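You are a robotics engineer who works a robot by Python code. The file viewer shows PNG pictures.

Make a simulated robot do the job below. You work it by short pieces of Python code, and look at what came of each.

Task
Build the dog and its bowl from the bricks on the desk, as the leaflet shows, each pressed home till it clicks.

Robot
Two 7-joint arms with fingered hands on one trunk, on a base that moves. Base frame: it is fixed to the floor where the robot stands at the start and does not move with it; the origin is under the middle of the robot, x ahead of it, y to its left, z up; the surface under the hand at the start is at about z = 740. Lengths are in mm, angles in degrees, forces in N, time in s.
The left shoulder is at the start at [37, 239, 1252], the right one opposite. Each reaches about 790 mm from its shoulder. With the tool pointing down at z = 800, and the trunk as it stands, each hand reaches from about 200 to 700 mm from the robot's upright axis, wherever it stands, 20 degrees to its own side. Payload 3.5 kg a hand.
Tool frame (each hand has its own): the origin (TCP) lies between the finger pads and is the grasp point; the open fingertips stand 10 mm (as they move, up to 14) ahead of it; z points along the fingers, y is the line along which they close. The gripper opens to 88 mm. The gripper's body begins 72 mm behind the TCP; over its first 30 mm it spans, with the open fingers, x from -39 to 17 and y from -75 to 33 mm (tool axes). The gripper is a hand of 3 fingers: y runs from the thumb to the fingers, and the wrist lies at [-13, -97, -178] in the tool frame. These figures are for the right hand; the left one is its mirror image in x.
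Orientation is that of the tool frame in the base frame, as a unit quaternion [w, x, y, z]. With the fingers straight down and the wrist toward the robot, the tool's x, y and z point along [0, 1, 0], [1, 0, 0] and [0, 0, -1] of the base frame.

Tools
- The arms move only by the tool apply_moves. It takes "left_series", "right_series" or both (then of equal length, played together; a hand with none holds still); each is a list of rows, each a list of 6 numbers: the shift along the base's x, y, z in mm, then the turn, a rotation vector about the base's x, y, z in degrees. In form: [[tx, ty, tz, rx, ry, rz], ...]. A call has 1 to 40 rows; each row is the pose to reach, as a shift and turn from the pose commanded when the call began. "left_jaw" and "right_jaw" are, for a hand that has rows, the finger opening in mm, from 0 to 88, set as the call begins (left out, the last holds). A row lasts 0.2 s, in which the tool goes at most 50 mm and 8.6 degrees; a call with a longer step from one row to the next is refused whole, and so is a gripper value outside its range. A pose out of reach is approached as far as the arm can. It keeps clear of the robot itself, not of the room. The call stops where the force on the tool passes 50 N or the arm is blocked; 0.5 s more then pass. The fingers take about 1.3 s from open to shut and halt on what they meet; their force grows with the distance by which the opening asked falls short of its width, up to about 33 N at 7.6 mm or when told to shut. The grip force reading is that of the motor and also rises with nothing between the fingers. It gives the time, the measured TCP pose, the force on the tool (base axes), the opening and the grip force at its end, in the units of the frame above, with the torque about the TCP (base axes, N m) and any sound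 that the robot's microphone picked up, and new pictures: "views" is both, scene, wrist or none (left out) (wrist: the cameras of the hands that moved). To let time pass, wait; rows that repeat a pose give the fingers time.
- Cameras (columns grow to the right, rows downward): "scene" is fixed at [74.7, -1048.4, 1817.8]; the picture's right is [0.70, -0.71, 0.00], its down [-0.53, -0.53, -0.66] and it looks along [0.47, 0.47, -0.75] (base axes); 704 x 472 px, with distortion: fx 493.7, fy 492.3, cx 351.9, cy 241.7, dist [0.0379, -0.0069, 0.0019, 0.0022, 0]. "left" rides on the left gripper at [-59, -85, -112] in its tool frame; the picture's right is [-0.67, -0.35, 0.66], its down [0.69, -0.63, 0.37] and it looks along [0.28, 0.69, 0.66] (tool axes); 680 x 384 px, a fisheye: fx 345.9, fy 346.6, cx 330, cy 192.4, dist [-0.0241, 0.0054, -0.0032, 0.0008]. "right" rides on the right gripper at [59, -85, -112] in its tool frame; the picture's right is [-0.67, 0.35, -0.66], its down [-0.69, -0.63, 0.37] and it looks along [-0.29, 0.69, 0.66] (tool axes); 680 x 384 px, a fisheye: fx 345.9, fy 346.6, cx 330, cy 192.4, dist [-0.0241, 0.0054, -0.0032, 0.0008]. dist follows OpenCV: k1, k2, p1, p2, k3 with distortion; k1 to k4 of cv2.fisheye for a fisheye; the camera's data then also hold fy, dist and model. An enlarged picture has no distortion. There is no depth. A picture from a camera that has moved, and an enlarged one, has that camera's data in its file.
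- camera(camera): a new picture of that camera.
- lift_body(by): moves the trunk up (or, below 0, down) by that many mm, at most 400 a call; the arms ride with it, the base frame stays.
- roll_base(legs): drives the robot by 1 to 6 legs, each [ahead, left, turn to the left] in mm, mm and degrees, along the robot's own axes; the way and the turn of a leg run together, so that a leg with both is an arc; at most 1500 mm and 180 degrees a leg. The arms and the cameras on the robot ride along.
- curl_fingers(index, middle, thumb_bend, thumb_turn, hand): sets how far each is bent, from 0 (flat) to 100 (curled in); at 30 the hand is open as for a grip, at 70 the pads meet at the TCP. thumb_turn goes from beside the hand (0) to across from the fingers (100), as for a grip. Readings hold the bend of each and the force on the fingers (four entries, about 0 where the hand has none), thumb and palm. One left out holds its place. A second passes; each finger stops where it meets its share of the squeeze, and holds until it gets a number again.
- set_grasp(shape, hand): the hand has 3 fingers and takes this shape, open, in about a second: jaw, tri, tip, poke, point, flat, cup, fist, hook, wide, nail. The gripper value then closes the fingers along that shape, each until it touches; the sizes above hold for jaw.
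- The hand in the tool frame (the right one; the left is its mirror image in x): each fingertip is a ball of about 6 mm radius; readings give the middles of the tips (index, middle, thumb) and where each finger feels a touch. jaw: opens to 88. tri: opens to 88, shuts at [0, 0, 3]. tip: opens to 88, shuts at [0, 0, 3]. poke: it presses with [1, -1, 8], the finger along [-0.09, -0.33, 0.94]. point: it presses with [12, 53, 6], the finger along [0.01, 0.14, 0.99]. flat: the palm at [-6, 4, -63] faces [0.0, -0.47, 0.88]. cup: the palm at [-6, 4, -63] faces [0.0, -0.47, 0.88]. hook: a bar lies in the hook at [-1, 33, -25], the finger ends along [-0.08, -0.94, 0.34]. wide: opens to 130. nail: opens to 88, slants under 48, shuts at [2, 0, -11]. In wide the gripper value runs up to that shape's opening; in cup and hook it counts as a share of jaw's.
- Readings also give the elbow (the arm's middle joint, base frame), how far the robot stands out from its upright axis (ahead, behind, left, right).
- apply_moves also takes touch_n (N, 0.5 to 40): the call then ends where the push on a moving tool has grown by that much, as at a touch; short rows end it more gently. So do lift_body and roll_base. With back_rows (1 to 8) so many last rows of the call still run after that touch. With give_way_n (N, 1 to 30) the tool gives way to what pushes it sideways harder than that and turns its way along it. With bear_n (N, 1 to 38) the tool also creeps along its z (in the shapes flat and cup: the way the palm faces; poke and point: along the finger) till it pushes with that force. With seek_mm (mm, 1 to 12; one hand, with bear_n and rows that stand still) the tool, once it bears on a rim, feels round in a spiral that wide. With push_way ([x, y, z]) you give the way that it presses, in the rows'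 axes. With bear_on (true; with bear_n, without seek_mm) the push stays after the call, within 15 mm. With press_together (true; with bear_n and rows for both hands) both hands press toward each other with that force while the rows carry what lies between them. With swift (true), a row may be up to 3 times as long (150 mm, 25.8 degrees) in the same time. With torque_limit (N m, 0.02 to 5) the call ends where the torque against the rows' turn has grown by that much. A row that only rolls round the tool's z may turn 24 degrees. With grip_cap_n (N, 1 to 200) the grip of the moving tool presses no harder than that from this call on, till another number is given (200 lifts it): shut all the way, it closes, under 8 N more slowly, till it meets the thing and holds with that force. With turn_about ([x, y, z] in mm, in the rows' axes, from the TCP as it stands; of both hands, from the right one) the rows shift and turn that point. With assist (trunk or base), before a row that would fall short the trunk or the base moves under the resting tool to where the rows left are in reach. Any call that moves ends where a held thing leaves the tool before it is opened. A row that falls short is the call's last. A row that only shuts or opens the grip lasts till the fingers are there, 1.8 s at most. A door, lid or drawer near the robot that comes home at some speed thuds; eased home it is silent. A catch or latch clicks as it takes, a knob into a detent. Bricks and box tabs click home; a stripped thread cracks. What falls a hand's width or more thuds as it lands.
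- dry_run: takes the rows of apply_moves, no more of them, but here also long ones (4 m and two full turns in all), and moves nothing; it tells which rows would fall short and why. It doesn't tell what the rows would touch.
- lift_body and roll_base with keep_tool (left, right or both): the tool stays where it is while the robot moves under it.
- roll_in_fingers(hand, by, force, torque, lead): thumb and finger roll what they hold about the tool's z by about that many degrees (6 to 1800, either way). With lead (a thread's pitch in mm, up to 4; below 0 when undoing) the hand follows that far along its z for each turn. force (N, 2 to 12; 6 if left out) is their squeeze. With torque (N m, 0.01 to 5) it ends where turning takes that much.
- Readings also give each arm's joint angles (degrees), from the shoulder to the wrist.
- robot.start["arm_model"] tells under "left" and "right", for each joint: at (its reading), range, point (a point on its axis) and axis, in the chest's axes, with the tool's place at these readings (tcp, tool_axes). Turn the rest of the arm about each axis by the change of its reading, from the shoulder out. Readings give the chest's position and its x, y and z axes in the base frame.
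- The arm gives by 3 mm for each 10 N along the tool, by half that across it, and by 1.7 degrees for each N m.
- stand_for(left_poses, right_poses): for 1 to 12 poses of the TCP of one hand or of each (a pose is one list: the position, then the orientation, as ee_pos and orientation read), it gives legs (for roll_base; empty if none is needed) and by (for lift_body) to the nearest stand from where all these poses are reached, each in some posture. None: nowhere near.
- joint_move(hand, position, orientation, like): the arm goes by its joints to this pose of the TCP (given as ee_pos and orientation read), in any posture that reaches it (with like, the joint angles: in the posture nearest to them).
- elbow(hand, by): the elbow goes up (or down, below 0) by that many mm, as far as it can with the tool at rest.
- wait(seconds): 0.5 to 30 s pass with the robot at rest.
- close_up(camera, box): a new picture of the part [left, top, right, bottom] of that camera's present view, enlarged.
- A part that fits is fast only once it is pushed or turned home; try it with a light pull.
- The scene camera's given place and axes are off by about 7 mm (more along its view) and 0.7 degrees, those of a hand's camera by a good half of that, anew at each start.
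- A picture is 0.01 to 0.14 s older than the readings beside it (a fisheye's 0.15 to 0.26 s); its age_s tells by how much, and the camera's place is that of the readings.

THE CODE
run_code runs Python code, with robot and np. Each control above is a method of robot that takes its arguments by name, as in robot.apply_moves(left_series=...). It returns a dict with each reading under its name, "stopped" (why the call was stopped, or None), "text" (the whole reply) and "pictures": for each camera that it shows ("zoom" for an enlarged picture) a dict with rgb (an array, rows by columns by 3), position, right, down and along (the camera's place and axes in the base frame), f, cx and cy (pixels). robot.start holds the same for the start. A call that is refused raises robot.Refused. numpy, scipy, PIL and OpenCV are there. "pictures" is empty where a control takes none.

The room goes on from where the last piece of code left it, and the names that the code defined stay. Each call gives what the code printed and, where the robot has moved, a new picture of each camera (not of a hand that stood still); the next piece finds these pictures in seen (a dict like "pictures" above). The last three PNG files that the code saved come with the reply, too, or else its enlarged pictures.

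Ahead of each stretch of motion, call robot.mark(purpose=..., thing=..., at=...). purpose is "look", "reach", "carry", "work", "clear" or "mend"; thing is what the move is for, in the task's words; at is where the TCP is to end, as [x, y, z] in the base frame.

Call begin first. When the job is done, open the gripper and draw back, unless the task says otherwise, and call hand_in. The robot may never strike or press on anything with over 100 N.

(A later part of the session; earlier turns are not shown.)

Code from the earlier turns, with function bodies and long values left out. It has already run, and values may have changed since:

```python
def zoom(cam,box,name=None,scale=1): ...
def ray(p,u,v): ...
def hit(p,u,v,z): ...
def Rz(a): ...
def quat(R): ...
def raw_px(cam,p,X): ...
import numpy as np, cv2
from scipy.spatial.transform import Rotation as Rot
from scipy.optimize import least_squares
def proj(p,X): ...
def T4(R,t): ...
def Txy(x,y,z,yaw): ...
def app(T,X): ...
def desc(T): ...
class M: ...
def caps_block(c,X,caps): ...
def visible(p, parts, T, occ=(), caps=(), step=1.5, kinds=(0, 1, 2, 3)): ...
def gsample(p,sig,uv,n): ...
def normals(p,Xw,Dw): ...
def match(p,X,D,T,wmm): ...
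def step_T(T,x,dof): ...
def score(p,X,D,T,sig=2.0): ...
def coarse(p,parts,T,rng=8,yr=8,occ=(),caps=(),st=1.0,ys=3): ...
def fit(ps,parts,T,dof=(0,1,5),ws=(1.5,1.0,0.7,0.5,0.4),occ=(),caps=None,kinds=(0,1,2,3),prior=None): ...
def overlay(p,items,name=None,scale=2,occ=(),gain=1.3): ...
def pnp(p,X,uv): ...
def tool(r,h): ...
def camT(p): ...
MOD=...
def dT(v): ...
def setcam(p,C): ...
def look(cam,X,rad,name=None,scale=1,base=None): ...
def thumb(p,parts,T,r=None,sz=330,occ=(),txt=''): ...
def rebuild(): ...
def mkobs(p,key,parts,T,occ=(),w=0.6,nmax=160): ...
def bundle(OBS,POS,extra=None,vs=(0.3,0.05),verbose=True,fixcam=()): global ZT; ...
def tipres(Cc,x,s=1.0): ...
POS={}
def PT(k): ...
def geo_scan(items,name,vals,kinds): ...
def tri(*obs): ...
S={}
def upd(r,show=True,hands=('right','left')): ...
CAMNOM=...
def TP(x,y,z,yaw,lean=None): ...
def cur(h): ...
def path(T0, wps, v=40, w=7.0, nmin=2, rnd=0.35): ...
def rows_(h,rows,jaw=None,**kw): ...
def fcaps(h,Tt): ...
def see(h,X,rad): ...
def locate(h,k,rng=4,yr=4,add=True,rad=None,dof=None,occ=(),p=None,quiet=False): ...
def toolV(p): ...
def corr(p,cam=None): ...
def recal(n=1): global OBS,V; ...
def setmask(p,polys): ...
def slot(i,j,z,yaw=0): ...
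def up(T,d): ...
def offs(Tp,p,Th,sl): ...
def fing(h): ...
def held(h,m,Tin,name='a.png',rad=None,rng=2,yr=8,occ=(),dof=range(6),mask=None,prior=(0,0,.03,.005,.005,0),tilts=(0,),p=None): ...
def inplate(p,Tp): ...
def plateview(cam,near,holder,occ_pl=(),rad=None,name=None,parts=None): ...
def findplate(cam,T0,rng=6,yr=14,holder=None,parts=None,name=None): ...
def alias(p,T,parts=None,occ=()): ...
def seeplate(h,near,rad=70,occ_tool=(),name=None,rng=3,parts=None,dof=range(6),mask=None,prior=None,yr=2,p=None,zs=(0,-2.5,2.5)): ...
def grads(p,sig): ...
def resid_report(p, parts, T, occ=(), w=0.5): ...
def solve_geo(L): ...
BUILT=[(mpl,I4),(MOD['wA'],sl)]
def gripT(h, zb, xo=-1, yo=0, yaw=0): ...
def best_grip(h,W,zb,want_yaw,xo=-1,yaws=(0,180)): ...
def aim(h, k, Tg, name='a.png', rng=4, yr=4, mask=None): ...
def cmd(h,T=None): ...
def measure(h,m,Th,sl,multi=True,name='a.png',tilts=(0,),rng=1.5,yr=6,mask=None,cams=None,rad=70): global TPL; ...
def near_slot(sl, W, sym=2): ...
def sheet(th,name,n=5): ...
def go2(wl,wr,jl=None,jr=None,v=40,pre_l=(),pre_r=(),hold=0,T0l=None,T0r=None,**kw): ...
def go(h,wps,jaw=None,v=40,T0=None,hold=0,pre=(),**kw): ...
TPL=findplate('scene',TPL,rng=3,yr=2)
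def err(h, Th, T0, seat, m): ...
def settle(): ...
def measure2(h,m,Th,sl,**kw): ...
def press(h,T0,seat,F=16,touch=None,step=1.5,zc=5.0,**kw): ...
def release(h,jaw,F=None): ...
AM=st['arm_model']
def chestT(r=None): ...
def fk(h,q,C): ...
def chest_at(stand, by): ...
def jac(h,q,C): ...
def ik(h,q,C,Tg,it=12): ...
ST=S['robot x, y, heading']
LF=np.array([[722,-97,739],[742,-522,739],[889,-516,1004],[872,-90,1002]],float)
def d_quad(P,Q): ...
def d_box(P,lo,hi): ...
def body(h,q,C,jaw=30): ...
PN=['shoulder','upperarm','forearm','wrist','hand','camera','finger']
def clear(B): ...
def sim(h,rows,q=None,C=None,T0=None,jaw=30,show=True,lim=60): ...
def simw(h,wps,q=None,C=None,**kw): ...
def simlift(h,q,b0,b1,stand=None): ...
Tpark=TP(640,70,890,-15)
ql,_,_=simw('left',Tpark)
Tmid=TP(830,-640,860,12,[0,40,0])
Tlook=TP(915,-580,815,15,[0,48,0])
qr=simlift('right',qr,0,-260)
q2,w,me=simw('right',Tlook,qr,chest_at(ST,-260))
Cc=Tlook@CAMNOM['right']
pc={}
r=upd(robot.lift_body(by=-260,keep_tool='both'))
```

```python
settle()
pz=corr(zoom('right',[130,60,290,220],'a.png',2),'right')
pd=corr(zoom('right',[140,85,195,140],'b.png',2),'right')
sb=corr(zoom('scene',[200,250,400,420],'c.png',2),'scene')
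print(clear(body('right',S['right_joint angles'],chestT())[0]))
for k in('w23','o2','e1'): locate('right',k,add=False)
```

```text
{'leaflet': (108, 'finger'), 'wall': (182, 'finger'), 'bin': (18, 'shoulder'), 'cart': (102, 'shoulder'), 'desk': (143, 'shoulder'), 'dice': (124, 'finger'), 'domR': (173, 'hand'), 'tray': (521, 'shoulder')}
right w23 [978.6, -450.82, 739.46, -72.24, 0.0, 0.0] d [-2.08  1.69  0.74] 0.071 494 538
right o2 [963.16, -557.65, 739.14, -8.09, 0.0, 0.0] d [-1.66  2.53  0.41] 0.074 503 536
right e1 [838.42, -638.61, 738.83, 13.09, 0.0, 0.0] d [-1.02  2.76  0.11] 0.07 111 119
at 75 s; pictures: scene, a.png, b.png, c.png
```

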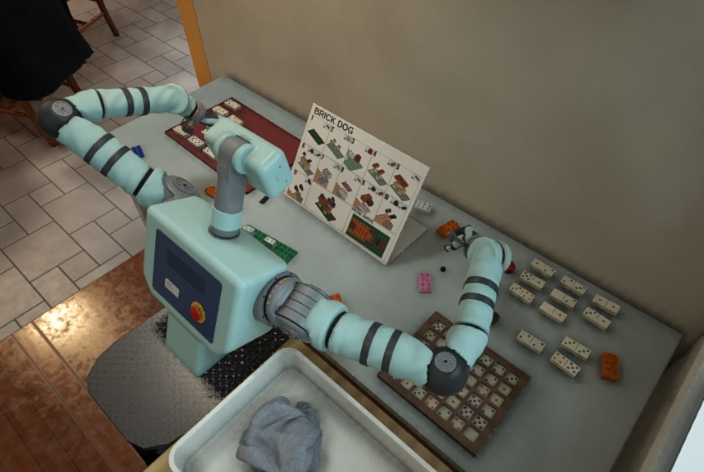

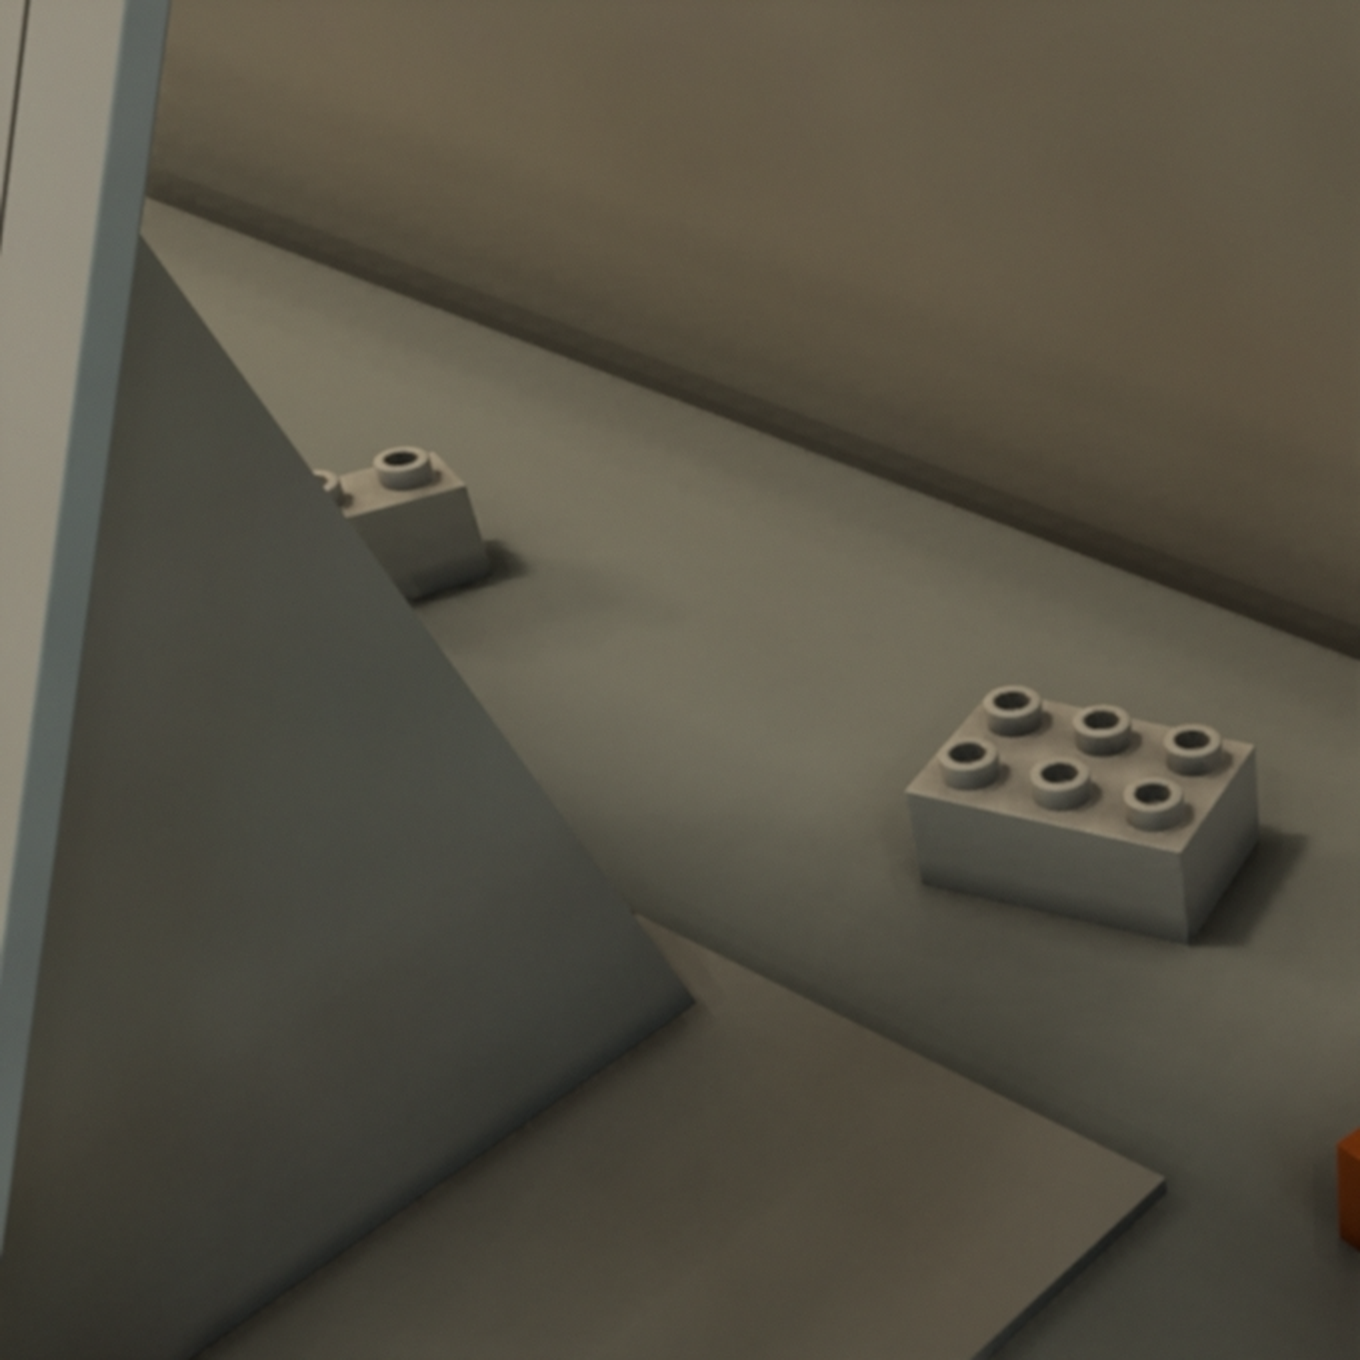

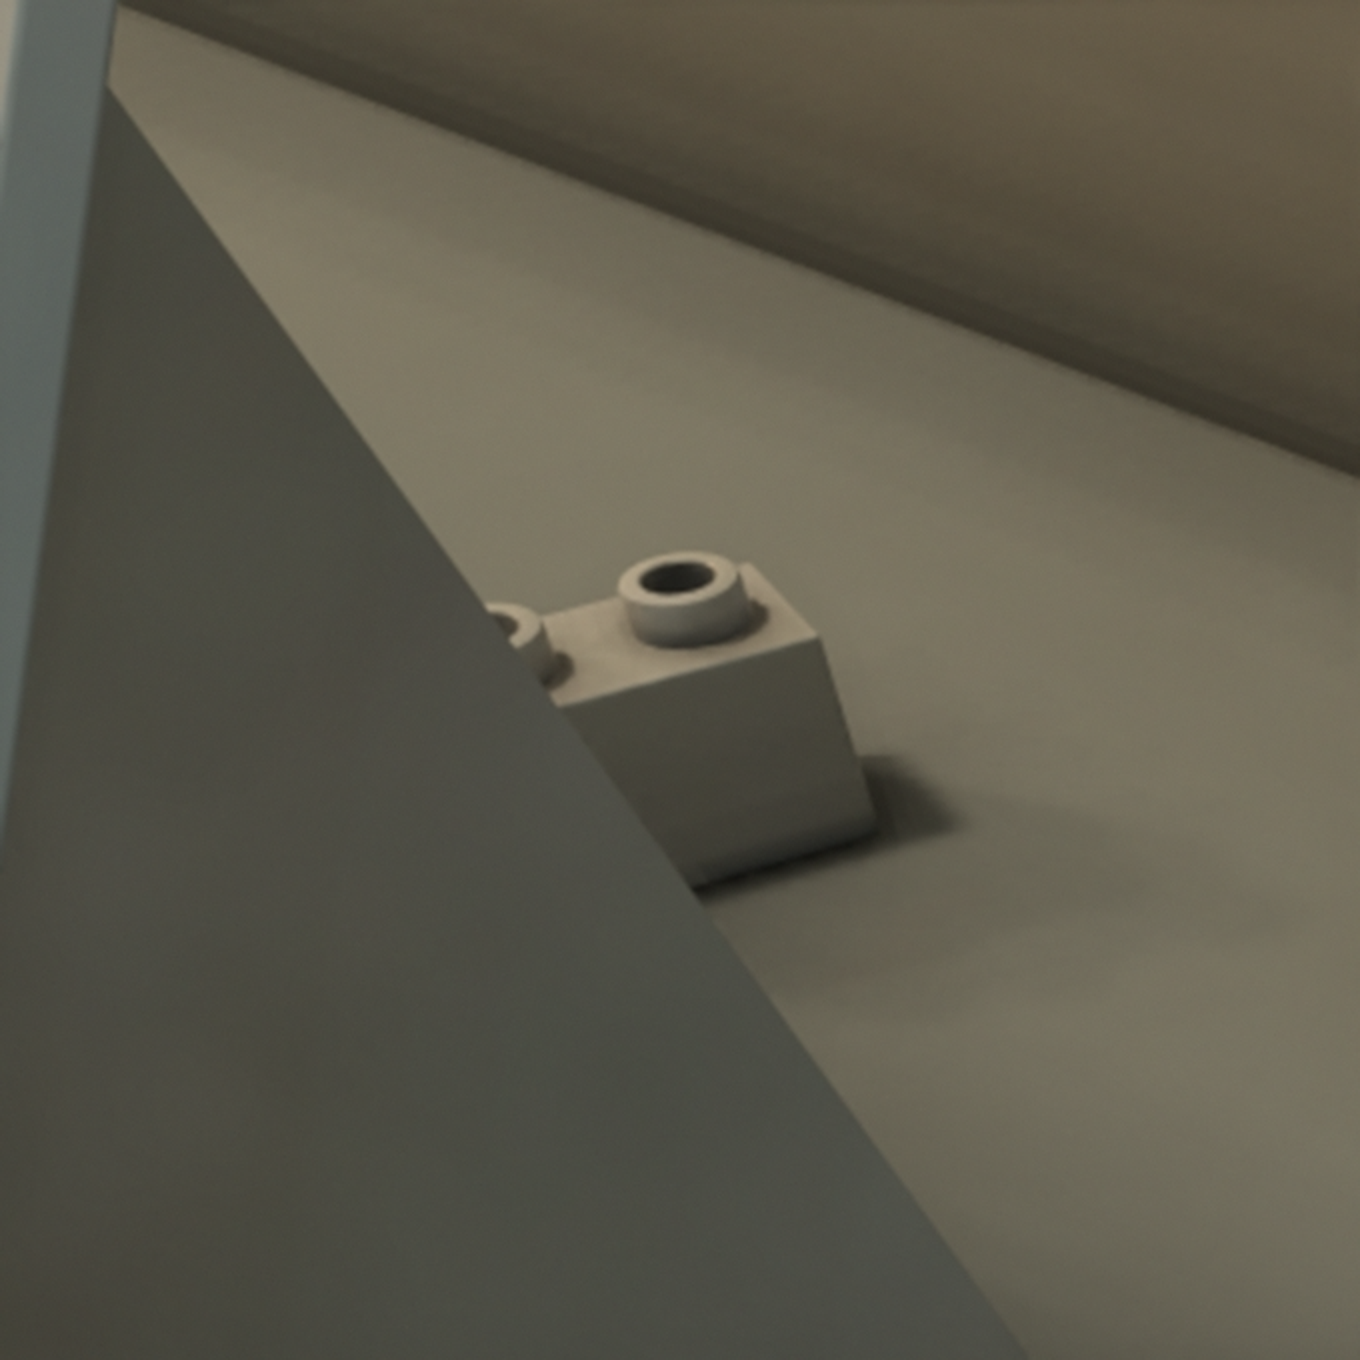

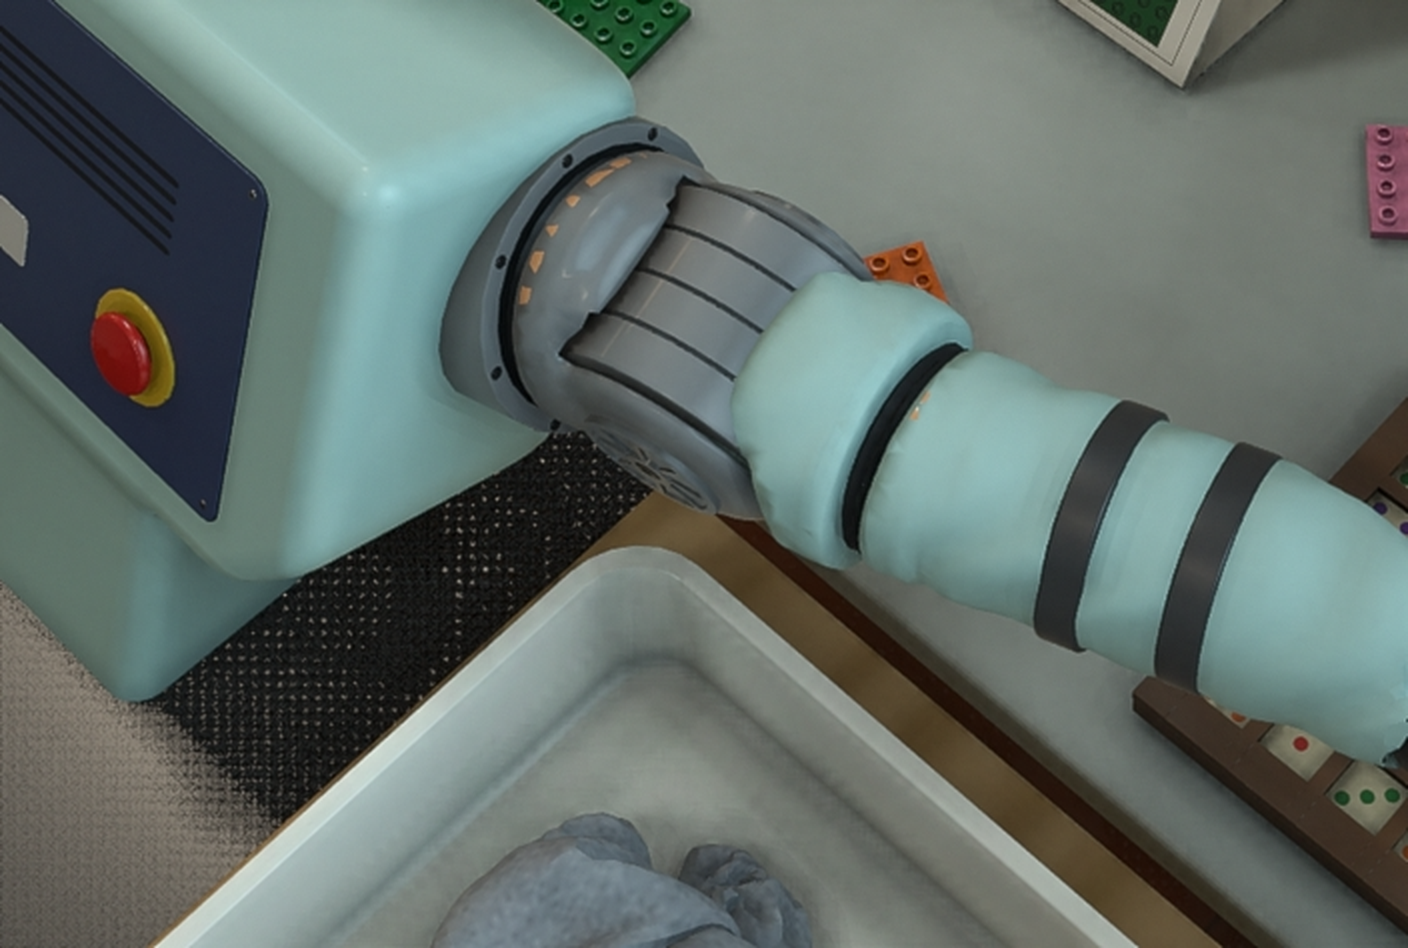

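```python
H2=lambda p,u,v,z:hit(p,u/2-.25,v/2-.25,z)
zt=739.3
c1=H2(pd,820,638,zt+19.2);c2=H2(pd,560,707,zt+19.2);c3=H2(pd,750,563,zt+19.2);print(c1,c2,c3,H2(pd,878,828,zt))
u=(c1-c2);u/=np.linalg.norm(u);w_=np.array([-u[1],u[0],0]);cen=c1-u*15.75+w_*7.75
yaw=np.degrees(np.arctan2(u[1],u[0]));print(cen,yaw)
MOD['wD']=M(2,1);setmask(pd,[[(0,0),(130,80),(1060,1360),(0,1360)]])
T,inf=fit(pd,MOD['wD'],Txy(cen[0],cen[1],zt,yaw));print(desc(T),inf['med'],inf['used'],inf['n']);overlay(pd,[(MOD['wD'],T)],'a.png',1)
d=desc(T);POS['wD']=np.array([d[0]+1.5,d[1]-2,d[3]])
print('base corner',H2(pz,1165,1182,zt+2),'prop foot',H2(pz,695,1002,zt+2),H2(pz,190,1358,zt+2),'base back',H2(pz,640,915,zt+2))
print('desk back edge',H2(pz,150,197,zt),H2(pz,1358,658,zt),'dark band',H2(pz,1358,625,zt))
f0=H2(pz,695,1002,zt+2);f1=H2(pz,190,1358,zt+2);n=np.cross(f0-f1,[0,0,1]);n/=np.linalg.norm(n)
for uv in((140,235),(400,590)):
    d_=ray(pz,uv[0]/2,uv[1]/2);t=(f0-pz['position'])@n/(d_@n);print('prop edge',pz['position']+t*d_)
```

```text
[ 975.84348087 -302.13369742  758.5       ] [ 955.56150234 -295.96379974  758.5       ] [ 980.38803649 -287.16582911  758.5       ] [ 976.79147718 -300.6600967   739.3       ]
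[ 963.03081117 -290.13534357  758.5       ] -16.9200707541394
[963.2, -289.89, 739.3, -16.05, 0.0, 0.0] 0.069 111 121
base corner [ 926.27514991 -512.08978266  741.3       ] prop foot [ 913.34535129 -429.02611276  741.3       ] [ 827.26510212 -432.87475358  741.3       ] base back [ 922.57763094 -405.91473423  741.3       ]
desk back edge [1036.48887292 -102.81665392  739.3       ] [1056.93006233 -447.20077953  739.3       ] dark band [1066.29653761 -440.03354564  739.3       ]
prop edge [ 873.75497683 -430.79619513  874.48414993]
prop edge [ 888.68758754 -430.12855934  825.39033807]
at 75 s; pictures: a.png
```

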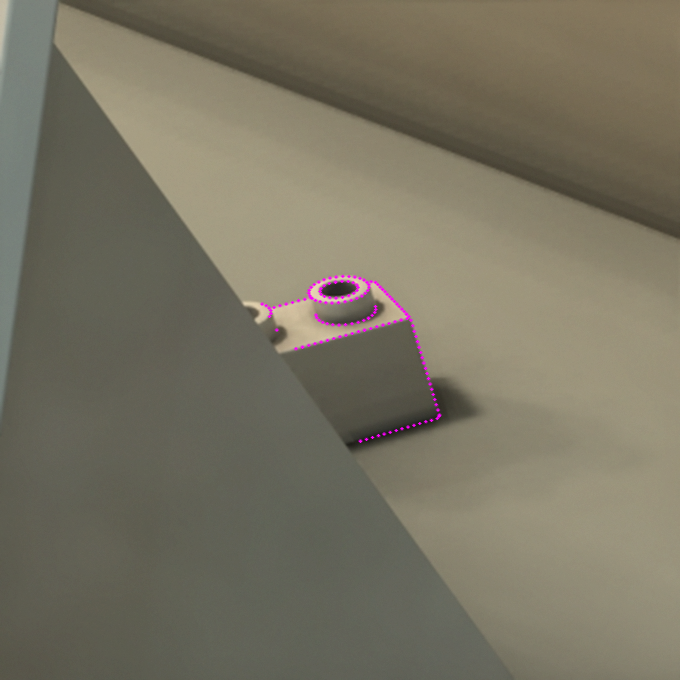

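```python
from scipy.optimize import minimize
BYS=[0,-100,-260];PITS=[2.78,8.25,22.8]
pf=np.polyfit(BYS,PITS,2)
def chest_at(stand,by):
    pit=np.radians(np.polyval(pf,by));R=Rot.from_rotvec([0,pit,0]).as_matrix()
    L=310
    return Txy(stand[0],stand[1],0,stand[2])@T4(R,[-28+L*np.sin(pit),0,939.8+by+L*np.cos(pit)])
print(chest_at(ST,-260)[:3,3],S['chest position'],chest_at((110.8,-188.5,0),-100)[:3,3],'was 126.1,-191,1146.1')
def d_tri(P,A,B_,C_):
    n=np.cross(B_-A,C_-A);n/=np.linalg.norm(n);h_=(P-A)@n;Q=P-h_[:,None]*n;ins=np.ones(len(P),bool);dm=np.full(len(P),1e9)
    for a_,b_ in((A,B_),(B_,C_),(C_,A)):
        e=b_-a_;ins&=(np.cross(e,Q-a_)@n)>=0;t=np.clip((P-a_)@e/(e@e),0,1);dm=np.minimum(dm,np.linalg.norm(P-a_-t[:,None]*e,axis=1))
    return np.where(ins,np.abs(h_),dm)
PR=[np.array([[740,-436,740],[915,-429,740],[854,-432,948]],float),np.array([[728,-184,740],[903,-177,740],[842,-180,948]],float)]
LOOSE=set(POS)-{'plate','wA','wB','wC'}
def dists(B,skip=()):
    P=B[:,:3]
    D={'leaflet':d_quad(P,LF)-3,'props':np.minimum(d_tri(P,*PR[0]),d_tri(P,*PR[1]))-2,'wall':(1034-0.059*P[:,1])-P[:,0],'bin':d_box(P,[-200,-1200,700],[362,-576,868]),'cart':d_box(P,[-200,-1200,600],[420,-518,779]),
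       'desk':d_box(P,[400,-1180,700],[1100,590,739])+np.where(B[:,4]==6,100,0),'dice':d_box(P,[478,-1005,700],[728,-712,778]),
       'domR':np.minimum(d_box(P,[895,-1060,700],[1070,-800,760]),d_box(P,[785,-1065,700],[900,-900,760])),'tray':np.minimum(d_box(P,[620,-15,700],[950,460,750]),d_box(P,[650,180,700],[950,460,768]))}
    for k in LOOSE:
        if k in skip: continue
        m_=MOD[k];Q=app(np.linalg.inv(PT(k)),P);D[k]=d_box(Q,[-m_.a,-m_.b,0],[m_.a,m_.b,m_.h+4])
    Q=app(np.linalg.inv(TPL),P)
    if 'build' not in skip: D['build']=np.min([d_box(app(np.linalg.inv(T_),Q),[-m_.a,-m_.b,0],[m_.a,m_.b,m_.h+4]) for m_,T_ in BUILT],0)
    return {k:v-B[:,3] for k,v in D.items()}
SKIP=['wD']
def clear(B): return {k:(round(float(v.min())),PN[int(B[v.argmin(),4])]) for k,v in dists(B,SKIP).items()}
def opt_grasp(h,C,W,axis,q0,zb=14,maxtilt=20,maxyaw=8,jaw=30,lean_w=0.05,ntry=6,seed=0,off=(0,0),maxlean=75):
    # W: piece pose; axis: 0/1 its axis along which the fingers close
    lo,hi=np.array(AM[h]['range']).T;rng=np.random.default_rng(seed);out=[]
    ax=W[:3,axis];pt=app(W,[off[0],off[1],zb])
    def res(q):
        B,T,p=body(h,q,C,jaw);y=T[:3,1];tilt=np.degrees(np.arcsin(y[2]));yw=np.degrees(np.arcsin(np.cross(ax,y)[2]/np.hypot(y[0],y[1])))
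        lean=np.degrees(np.arccos(-T[2,2]))
        D=dists(B,SKIP);d=np.concatenate([v[v<1e8] for v in D.values()])
        return np.r_[(app(T,[0,0,3])-pt)*5,max(abs(tilt)-maxtilt,0)*5,tilt*0.1,max(abs(yw)-maxyaw,0)*5,yw*0.2,lean*lean_w,max(lean-maxlean,0)*5,
            np.maximum(35-d,0)**2/35*0.5,max(np.linalg.norm(p[5]-p[1])-578,0)*3,np.maximum(lo+6-q,0),np.maximum(q-hi+6,0),(q-q0)*0.01,max(22-q[3],0)]
    for t in range(ntry):
        s=least_squares(res,np.clip(q0+(rng.normal(0,25,7) if t else 0),lo+5,hi-5),max_nfev=60)
        out.append((s.cost,s.x))
    out.sort(key=lambda o:o[0])
    for c_,q in out[:2]:
        B,T,p=body(h,q,C,jaw);cl=clear(B)
        print('cost',round(c_),'miss',np.linalg.norm(app(T,[0,0,3])-pt).round(1),'y',T[:3,1].round(2),'z',T[:3,2].round(2),'wrist',p[5].round(),'elb',p[3].round(),'q',q.round(),{k:v for k,v in cl.items() if v[0]<30})
    return out[0][1]
q0=np.array(S['right_joint angles'])
for axis in(0,1): opt_grasp('right',chestT(),PT('wD'),axis,q0,ntry=4)
```

```text
[ 332.51184639 -350.53888094  965.57757699] [332.8, -350.9, 966.3] [ 127.28271282 -188.5        1146.59192991] was 126.1,-191,1146.1
cost 5237 miss 5.5 y [ 0.92  0.07 -0.4 ] z [-0.22  0.92 -0.33] wrist [ 914. -474.  841.] elb [ 689. -649.  878.] q [ 88.  39. -63.  62. 120. -36.  64.] {'leaflet': (-18, 'forearm'), 'props': (-8, 'wrist'), 'wall': (29, 'finger'), 'bin': (29, 'shoulder'), 'desk': (8, 'hand'), 'w23': (10, 'hand')}
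cost 5237 miss 5.5 y [ 0.92  0.07 -0.4 ] z [-0.22  0.92 -0.33] wrist [ 914. -474.  841.] elb [ 689. -649.  878.] q [ 88.  39. -63.  62. 120. -36.  64.] {'leaflet': (-18, 'forearm'), 'props': (-8, 'wrist'), 'wall': (29, 'finger'), 'bin': (29, 'shoulder'), 'desk': (8, 'hand'), 'w23': (10, 'hand')}
cost 3743 miss 4.2 y [0.4  0.78 0.48] z [-0.04  0.54 -0.84] wrist [ 943. -473.  855.] elb [ 699. -619.  895.] q [ 94.  34. -66.  49. 154. -48. -46.] {'leaflet': (-23, 'forearm'), 'props': (2, 'camera'), 'bin': (29, 'shoulder')}
cost 3743 miss 4.2 y [0.4  0.78 0.48] z [-0.04  0.54 -0.84] wrist [ 943. -473.  855.] elb [ 699. -619.  895.] q [ 94.  34. -66.  49. 154. -48. -46.] {'leaflet': (-23, 'forearm'), 'props': (2, 'camera'), 'bin': (29, 'shoulder')}
at 75 s; pictures: none, as the robot has not moved
```

```python
COL=np.array([[163,-80],[153,-118],[118,-149],[-190,-150],[-240,-110],[-240,110],[-190,150],[118,149],[153,118],[163,80]],float)
def xmax(y0,hd,gap=14):
    P=COL@Rz(hd)[:2,:2].T;return float(np.min(399.5-0.062*(P[:,1]+y0)-gap-P[:,0]))
print(xmax(-355,3))
ql0=np.array([60,50,-40,60,120,-50,30.])
RES={}
for y0,hd,b_ in((0,-30,-200),(60,-45,-200),(-60,-20,-260),(0,-45,-150)):
    stn=(xmax(y0,hd),y0,hd);C=chest_at(stn,b_);print(np.round(stn),b_,'shoulder',app(C,AM['left']['point'][1]).round())
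    for axis in(0,1): RES[y0,hd,b_,axis]=opt_grasp('left',C,PT('wD'),axis,ql0,ntry=2)
```

```text
243.4381526682661
[192.   0. -30.] -200 shoulder [ 407.  151. 1028.]
cost 894 miss 3.4 y [ 0.99 -0.14 -0.04] z [-0.15 -0.88 -0.46] wrist [ 896. -111.  830.] elb [679.  54. 922.] q [ 78.  30. -59.  29. 143. -18.   9.] {'leaflet': (1, 'forearm'), 'props': (0, 'wrist'), 'wall': (29, 'finger'), 'desk': (22, 'hand')}
cost 1317 miss 3.0 y [ 0.99 -0.16 -0.04] z [-0.17 -0.88 -0.45] wrist [ 899. -109.  827.] elb [675.  45. 922.] q [ 84.  19. 123.  -2. -15. -34.  -9.] {'leaflet': (0, 'forearm'), 'props': (3, 'wrist'), 'wall': (28, 'finger'), 'desk': (20, 'hand')}
cost 1941 miss 5.8 y [-0.36 -0.87  0.35] z [ 0.58 -0.5  -0.64] wrist [ 903. -113.  847.] elb [679.  47. 929.] q [  79.   29.  -55.   27.  159.  -38. -125.] {'leaflet': (-4, 'forearm'), 'props': (-3, 'wrist'), 'desk': (-1, 'camera')}
cost 22600 miss 11.0 y [ 0.46  0.58 -0.68] z [ 0.13 -0.8  -0.59] wrist [ 886. -191.  923.] elb [663. -21. 985.] q [ 97.  21. -94.  16. 119. -56. 135.] {'leaflet': (-38, 'forearm'), 'props': (-26, 'forearm')}
[192.  60. -45.] -200 shoulder [ 438.  151. 1028.]
cost 42 miss 0.2 y [ 0.95 -0.3  -0.02] z [-0.27 -0.81 -0.52] wrist [ 923. -109.  838.] elb [711.  66. 920.] q [ 70.  44. -48.  34. 136. -26.  11.] {'leaflet': (18, 'forearm'), 'props': (20, 'wrist'), 'wall': (20, 'finger'), 'desk': (26, 'hand')}
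cost 42 miss 0.2 y [ 0.95 -0.3  -0.02] z [-0.27 -0.81 -0.52] wrist [ 923. -109.  838.] elb [711.  66. 920.] q [ 70.  44. -48.  34. 136. -26.  11.] {'leaflet': (18, 'forearm'), 'props': (20, 'wrist'), 'wall': (20, 'finger'), 'desk': (26, 'hand')}
cost 331 miss 1.5 y [-0.39 -0.85  0.35] z [ 0.47 -0.51 -0.72] wrist [ 928. -117.  858.] elb [714.  60. 931.] q [  72.   44.  -49.   33.  153.  -41. -111.] {'leaflet': (9, 'forearm'), 'props': (1, 'camera'), 'desk': (10, 'camera')}
cost 331 miss 1.5 y [-0.39 -0.85  0.35] z [ 0.47 -0.51 -0.72] wrist [ 928. -117.  858.] elb [714.  60. 931.] q [  72.   44.  -49.   33.  153.  -41. -111.] {'leaflet': (9, 'forearm'), 'props': (1, 'camera'), 'desk': (10, 'camera')}
[201. -60. -20.] -260 shoulder [415. 116. 951.]
cost 20 miss 0.1 y [ 0.93 -0.36  0.  ] z [-0.29 -0.76 -0.59] wrist [ 929. -114.  848.] elb [714.  75. 877.] q [ 89.  36. -54.  47. 117. -37.  32.] {'leaflet': (25, 'forearm'), 'props': (24, 'camera'), 'wall': (19, 'finger')}
cost 20 miss 0.1 y [ 0.93 -0.36  0.  ] z [-0.29 -0.76 -0.59] wrist [ 929. -114.  848.] elb [714.  75. 877.] q [ 89.  36. -54.  47. 117. -37.  32.] {'leaflet': (25, 'forearm'), 'props': (24, 'camera'), 'wall': (19, 'finger')}
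cost 3053 miss 2.0 y [-0.43 -0.85  0.3 ] z [ 0.58 -0.52 -0.63] wrist [ 912. -116.  848.] elb [726.  85. 936.] q [102.  43. -91.  55. 192. -27. 224.] {'leaflet': (15, 'forearm'), 'props': (0, 'camera'), 'desk': (-2, 'camera')}
cost 23633 miss 11.4 y [ 0.43  0.51 -0.75] z [ 0.06 -0.84 -0.54] wrist [ 905. -177.  916.] elb [710.  33. 890.] q [ 93.  28. -42.  49. 215.  83. -77.] {'leaflet': (-36, 'forearm'), 'props': (-5, 'forearm'), 'desk': (22, 'hand')}
[195.   0. -45.] -150 shoulder [ 425.  107. 1088.]
cost 715 miss 2.9 y [ 0.98 -0.18 -0.05] z [-0.18 -0.86 -0.47] wrist [ 902. -110.  832.] elb [688.  42. 949.] q [ 59.  42. -48.  32. 158. -21.  -9.] {'leaflet': (-2, 'forearm'), 'props': (5, 'wrist'), 'wall': (27, 'finger'), 'desk': (22, 'hand')}
cost 715 miss 2.9 y [ 0.98 -0.18 -0.05] z [-0.18 -0.86 -0.47] wrist [ 902. -110.  832.] elb [688.  42. 949.] q [ 59.  42. -48.  32. 158. -21.  -9.] {'leaflet': (-2, 'forearm'), 'props': (5, 'wrist'), 'wall': (27, 'finger'), 'desk': (22, 'hand')}
cost 9539 miss 5.3 y [-0.11 -0.99 -0.05] z [ 0.46 -0.01 -0.89] wrist [ 902. -194.  928.] elb [ 700.  -28. 1049.] q [  88.   41. -118.   32.  173.  -28.  -82.] {'leaflet': (-42, 'forearm'), 'props': (-17, 'forearm')}
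cost 9891 miss 3.2 y [ 0.43  0.77 -0.47] z [ 0.24 -0.6  -0.76] wrist [ 870. -252.  929.] elb [ 643. -102. 1021.] q [ 83.  22. -48.   1.  64. -62. 142.] {'leaflet': (-39, 'forearm'), 'props': (0, 'forearm')}
at 75 s; pictures: none, as the robot has not moved
```

```python
print(S['left_joint angles'])
def lean_pose(P,yaw,lean,h):
    return TP(*P,yaw,[0,lean if h=='right' else -lean,0])
for y0,hd in ((-40,-25),(0,-35),(40,-45)):
    stn=(xmax(y0,hd),y0,hd);C=chest_at(stn,-260);print(np.round(stn),'shoulder',app(C,AM['left']['point'][1]).round())
    q=np.array(S['left_joint angles']);T0_=fk('left',q,C)[0];print(' start',desc(T0_))
    for ln in(50,56):
        Tg_=lean_pose([964,-291,755],-17,ln,'left')
        wp=[lean_pose([935,-20,850],-10,ln-10,'left'),lean_pose([968,-200,795],-14,ln,'left'),lean_pose([968,-270,775],-17,ln,'left'),Tg_]
        simw('left',wp,q,C,jaw=46,lim=35)
```

```text
[72.6, 146.9, -59.2, 130.2, 147.1, -41.3, -8.6]
[197. -40. -25.] shoulder [425. 116. 951.]
 start [748.27, 148.75, 892.15, 47.04, -0.1, 179.86]
left ikerr 0.1 elbow [714.  82. 850.] wrist [ 914. -125.  860.] q [ 80.  38. -38.  57.  86. -44.  55.] {'leaflet': (17, 'forearm'), 'props': (12, 'wrist'), 'wall': (18, 'finger')}
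left ikerr 0.2 elbow [716.  91. 854.] wrist [ 917. -115.  844.] q [ 80.  40. -44.  56.  97. -35.  49.] {'leaflet': (28, 'camera'), 'props': (14, 'wrist'), 'wall': (17, 'finger'), 'desk': (30, 'hand')}
[192.   0. -35.] shoulder [444. 114. 951.]
 start [767.78, 90.12, 892.15, 37.04, -0.1, 179.86]
left ikerr 1.3 elbow [734. 100. 853.] wrist [ 914. -125.  860.] q [ 74.  50. -37.  65.  83. -41.  63.] {'leaflet': (19, 'camera'), 'props': (12, 'wrist'), 'wall': (18, 'finger')}
left ikerr 1.4 elbow [740. 110. 872.] wrist [ 917. -115.  844.] q [ 77.  55. -49.  64.  96. -27.  57.] {'leaflet': (28, 'camera'), 'props': (14, 'wrist'), 'wall': (17, 'finger'), 'desk': (30, 'hand')}
[193.  40. -45.] shoulder [461. 109. 951.]
 start [775.61, 28.76, 892.15, 27.04, -0.1, 179.86]
left ikerr 142.6 elbow [ 736.   90. 1026.] wrist [ 908. -131.  961.] q [-65. 146.  74.  62. 163.  -7.  12.] {'leaflet': (-27, 'forearm'), 'props': (23, 'camera'), 'wall': (22, 'finger')}
left ikerr 2.5 elbow [761. 121. 897.] wrist [ 917. -115.  844.] q [ 72.  68. -54.  71.  94. -19.  65.] {'leaflet': (28, 'camera'), 'props': (15, 'wrist'), 'wall': (17, 'finger'), 'desk': (30, 'hand')}
at 75 s; pictures: none, as the robot has not moved
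```

```python
stn=(197,-40,-25)
def to_stand(T,s0,s1): return Txy(s1[0],s1[1],0,s1[2])@np.linalg.inv(Txy(s0[0],s0[1],0,s0[2]))@T
def simroll(s0,s1,ql,qr,by,n=8,bulge=True):
    worst={}
    for u in np.linspace(0,1,n):
        s_=np.array(s0)+u*(np.array(s1)-np.array(s0));C=chest_at(s_,by)
        for h_,q in(('left',ql),('right',qr)):
            for k,v in clear(body(h_,q,C)[0]).items():
                if (h_,k) not in worst or v[0]<worst[h_,k][0]: worst[h_,k]=v
    print('roll',{k:v for k,v in worst.items() if v[0]<50})
Tr=TP(680,-680,900,10,[0,10,0])
qr,_,_=simw('right',[Tr])
Tl_goal=lean_pose([850,60,860],0,35,'left');Tl=to_stand(Tl_goal,stn,ST);print(desc(Tl))
ql,_,_=simw('left',[Tl])
d=robot.dry_run(left_series=path(cur('left'),[Tl]));print(d['text'][:300])
simroll(ST,stn,ql,qr,-260)
C=chest_at(stn,-260)
wp=[lean_pose([950,-80,820],-10,50,'left'),lean_pose([968,-200,795],-14,54,'left'),lean_pose([968,-270,775],-17,54,'left'),lean_pose([964,-291,755],-17,54,'left')]
simw('left',wp,ql,C,jaw=46,lim=35);print(fk('right',qr,C)[0][:3,3],fk('right',qr,C)[1][3])
```

```text
right ikerr 0.1 elbow [ 383. -892.  948.] wrist [ 592. -740. 1073.] q [-12.  83.  63. 133. 124. -93.  62.] {'bin': (16, 'shoulder')}
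[770.81, 38.73, 860.0, 117.9, 35.0, 180.0]
left ikerr 2.7 elbow [ 397.  105. 1162.] wrist [633.  93. 998.] q [ 26. 138. -29. 121. 144.  -3.  33.] {}
every row is in reach
left fingertips at the last pose, as now bent (base frame): [[789.0, 43.0, 860.0], [784.0, 53.0, 851.0], [752.0, 30.0, 858.0]]
roll {('right', 'bin'): (17, 'shoulder')}
left ikerr 267.4 elbow [ 690.  191. 1030.] wrist [ 924.   27. 1000.] q [-65. 146.  83.  62. 163.  -9.   7.] {'leaflet': (-3, 'camera'), 'wall': (-43, 'finger')}
[ 432.15471019 -532.77651757  899.38929978] [  70.4320988  -580.45618914  947.42159362]
at 75 s; pictures: scene
```

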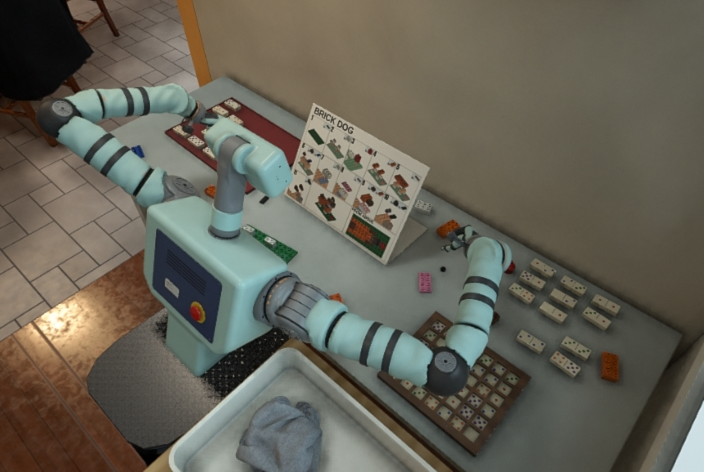

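```python
def posture(h,C,T,q0,elz=None,w=0.03,jaw=30):
    lo,hi=np.array(AM[h]['range']).T
    def res(q):
        B,Tq,p=body(h,q,C,jaw);d=np.concatenate(list(dists(B,SKIP).values()))
        r=[(Tq[:3,3]-T[:3,3])*5,Rot.from_matrix(Tq[:3,:3]@T[:3,:3].T).as_rotvec(degrees=True)*15,np.maximum(lo+12-q,0),np.maximum(q-hi+12,0),(q-q0)*w,np.maximum(45-d,0)**2/45*0.2]
        if elz is not None: r.append([(p[3][2]-elz)*0.3])
        return np.concatenate(r)
    s=least_squares(res,np.array(q0,float),max_nfev=80);B,Tq,p=body(h,s.x,C,jaw)
    print(h,'posture',s.x.round(),'miss',np.linalg.norm(Tq[:3,3]-T[:3,3]).round(1),'elbow',p[3].round(),{k:v for k,v in clear(B).items() if v[0]<45});return s.x
def simj(h,q0,q1,C):
    worst={};P=[]
    for u in np.linspace(0,1,25):
        B,T,p=body(h,np.array(q0)+u*(np.array(q1)-np.array(q0)),C);P.append(T[:3,3])
        for k,v in clear(B).items():
            if k not in worst or v[0]<worst[k][0]: worst[k]=v
    print(h,'joint path',np.array(P)[::4].round().tolist(),{k:v for k,v in worst.items() if v[0]<60})
qr=posture('right',chestT(),fk('right',S['right_joint angles'],chestT())[0],np.array(S['right_joint angles']),elz=1035)
simroll(ST,stn,np.array(S['left_joint angles']),qr,-260,12)
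Tpre=lean_pose([900,-10,850],-8,48,'left')
qpre=posture('left',C,Tpre,np.array([75,50,-45,80,95,-40,50.]),elz=900)
simj('left',S['left_joint angles'],qpre,C)
simw('left',wp,qpre,C,jaw=46,lim=35)
ch=np.array(stn[:2])-ST[:2];dl=stn[2]-ST[2];cm=Rz(-(ST[2]+dl/2))[:2,:2]@ch/np.sinc(np.radians(dl/2)/np.pi);print(cm,dl)
robot.mark(purpose='reach',thing='white 1x2 brick (fourth leg, behind the leaflet)',at=[900,-10,850])
r=upd(robot.elbow(hand='right',by=65),hands=('right',))
r=upd(robot.roll_base(legs=[[float(cm[0]),float(cm[1]),float(dl)]]));print(r['robot x, y, heading'])
```

```text
right posture [ 73. 106. -55. 104. 153. -45.  15.] miss 0.0 elbow [ 487. -866. 1031.] {'bin': (28, 'shoulder')}
roll {('right', 'bin'): (23, 'shoulder')}
left posture [ 34.  80.   1. 106.  99. -53.  72.] miss 0.0 elbow [623. 339. 900.] {}
left joint path [[748.0, 149.0, 892.0], [774.0, 107.0, 881.0], [796.0, 63.0, 870.0], [817.0, 22.0, 863.0], [839.0, -9.0, 860.0], [866.0, -22.0, 858.0], [900.0, -10.0, 850.0]] {}
left ikerr 0.2 elbow [704.  75. 828.] wrist [ 916. -118.  849.] q [ 76.  34. -27.  57.  84. -46.  51.] {'leaflet': (22, 'forearm'), 'props': (14, 'wrist'), 'wall': (18, 'finger'), 'desk': (33, 'hand'), 'tray': (16, 'upperarm')}
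[-104.1322754  304.0135632] -27.9
t 76.1 stopped None
  right [830.0, -639.3, 862.3] [12.1 -0.  39.8] F [-0.1, -0.4, 0.1] T [0.01, -0.04, 0.02] w 29.2 g 0.1 elb [482.7, -867.6, 1022.5]
t 78.8 stopped None
  right [583.3, -567.3, 860.5] [-15.9  -0.1  39.8] F [0.3, -0.2, -0.3] T [-0.02, 0.01, 0.0] w 29.2 g 0.0 elb [170.9, -604.6, 1022.2]
  left [750.4, 147.2, 890.5] [-43.1   0.1   0.2] F [0.8, -0.3, 0.4] T [-0.01, -0.01, 0.0] w 25.5 g 0.0 elb [438.9, 346.6, 1145.4]
[203.2, -41.4, -25.1]
at 79 s; pictures: scene, right, left
```

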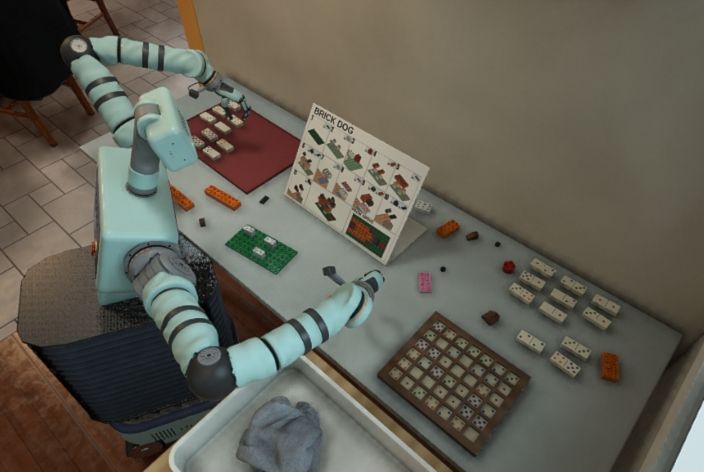

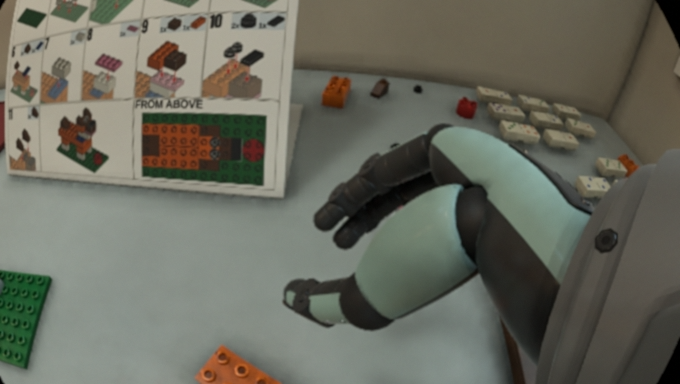

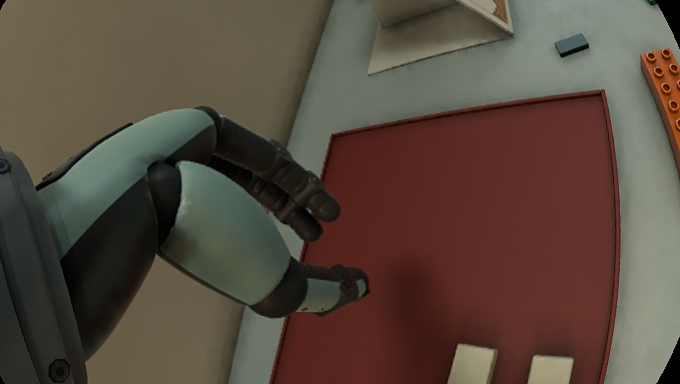

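```python
ST=S['robot x, y, heading'];C=chestT()
def jmove(h,T,q):
    return upd(robot.joint_move(hand=h,position=[float(v) for v in T[:3,3]],orientation=[float(v) for v in quat(T[:3,:3])],like=[float(v) for v in q]),hands=(h,))
Tpre=lean_pose([915,-30,845],-8,50,'left')
qpre=posture('left',C,Tpre,np.array([70,70,-45,95,110,-45,50.]),elz=965)
simj('left',S['left_joint angles'],qpre,C)
q_,w,me=simw('left',wp[1:],qpre,C,jaw=46,lim=45)
robot.mark(purpose='reach',thing='white 1x2 brick (fourth leg, behind the leaflet)',at=[915,-30,845])
r=jmove('left',Tpre,qpre);print(r['left_joint angles'])
settle()
```

```text
left posture [ 51.  92. -29. 103. 104. -32.  67.] miss 0.0 elbow [638. 331. 965.] {}
left joint path [[749.0, 148.0, 893.0], [782.0, 120.0, 886.0], [813.0, 87.0, 878.0], [841.0, 52.0, 870.0], [866.0, 19.0, 862.0], [891.0, -9.0, 854.0], [915.0, -30.0, 845.0]] {}
left ikerr 0.1 elbow [717.  89. 853.] wrist [ 916. -118.  849.] q [ 80.  40. -42.  57.  93. -38.  52.] {'leaflet': (21, 'camera'), 'props': (14, 'wrist'), 'wall': (18, 'finger'), 'desk': (33, 'hand')}
t 81.4 stopped None
  left [915.6, -29.1, 845.0] [ -8.1  -0.2 -50. ] F [0.0, 0.4, 0.7] T [0.0, 0.0, -0.02] w 25.6 g 0.0 elb [636.6, 332.6, 967.9]
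[50.0, 92.7, -27.9, 103.6, 103.7, -31.8, 67.0]
at 82 s; pictures: scene, left
```

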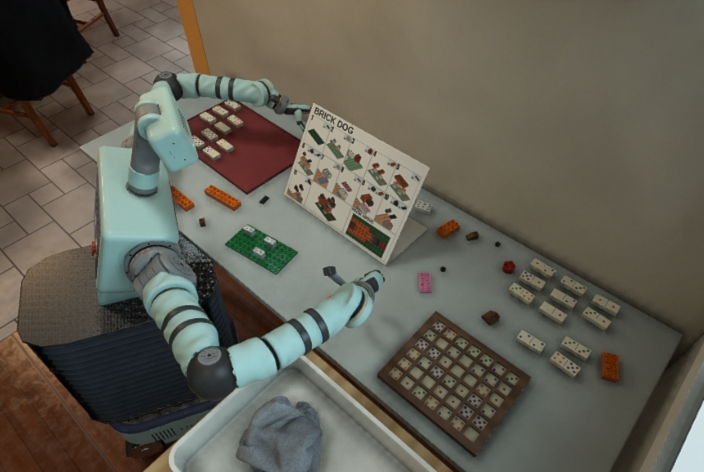

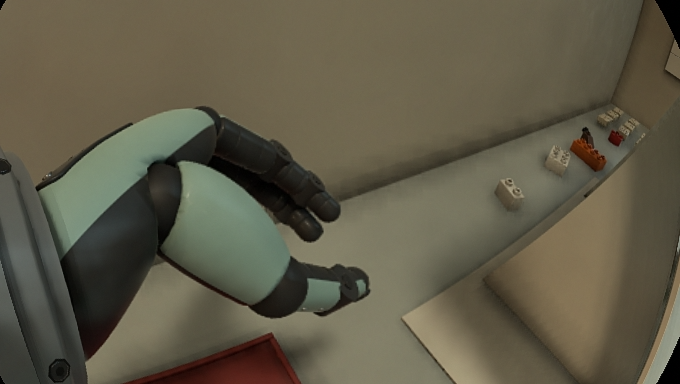

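```python
p,T=locate('left','wD',add=False,rng=6);overlay(p,[(MOD['wD'],T)],'b.png',1)
pl_=corr(zoom('left',[380,100,680,384],'a.png',2),'left');print(pl_['position'])
pw_=corr(zoom('left',[330,120,470,260],'c.png',2),'left')
```

```text
left wD [961.07, -289.18, 739.08, -17.04, 0.0, 0.0] d [-3.63  2.71  0.35] 0.062 232 252
[834.49252749  25.91425751 953.833548  ]
at 82 s; pictures: b.png, a.png, c.png
```

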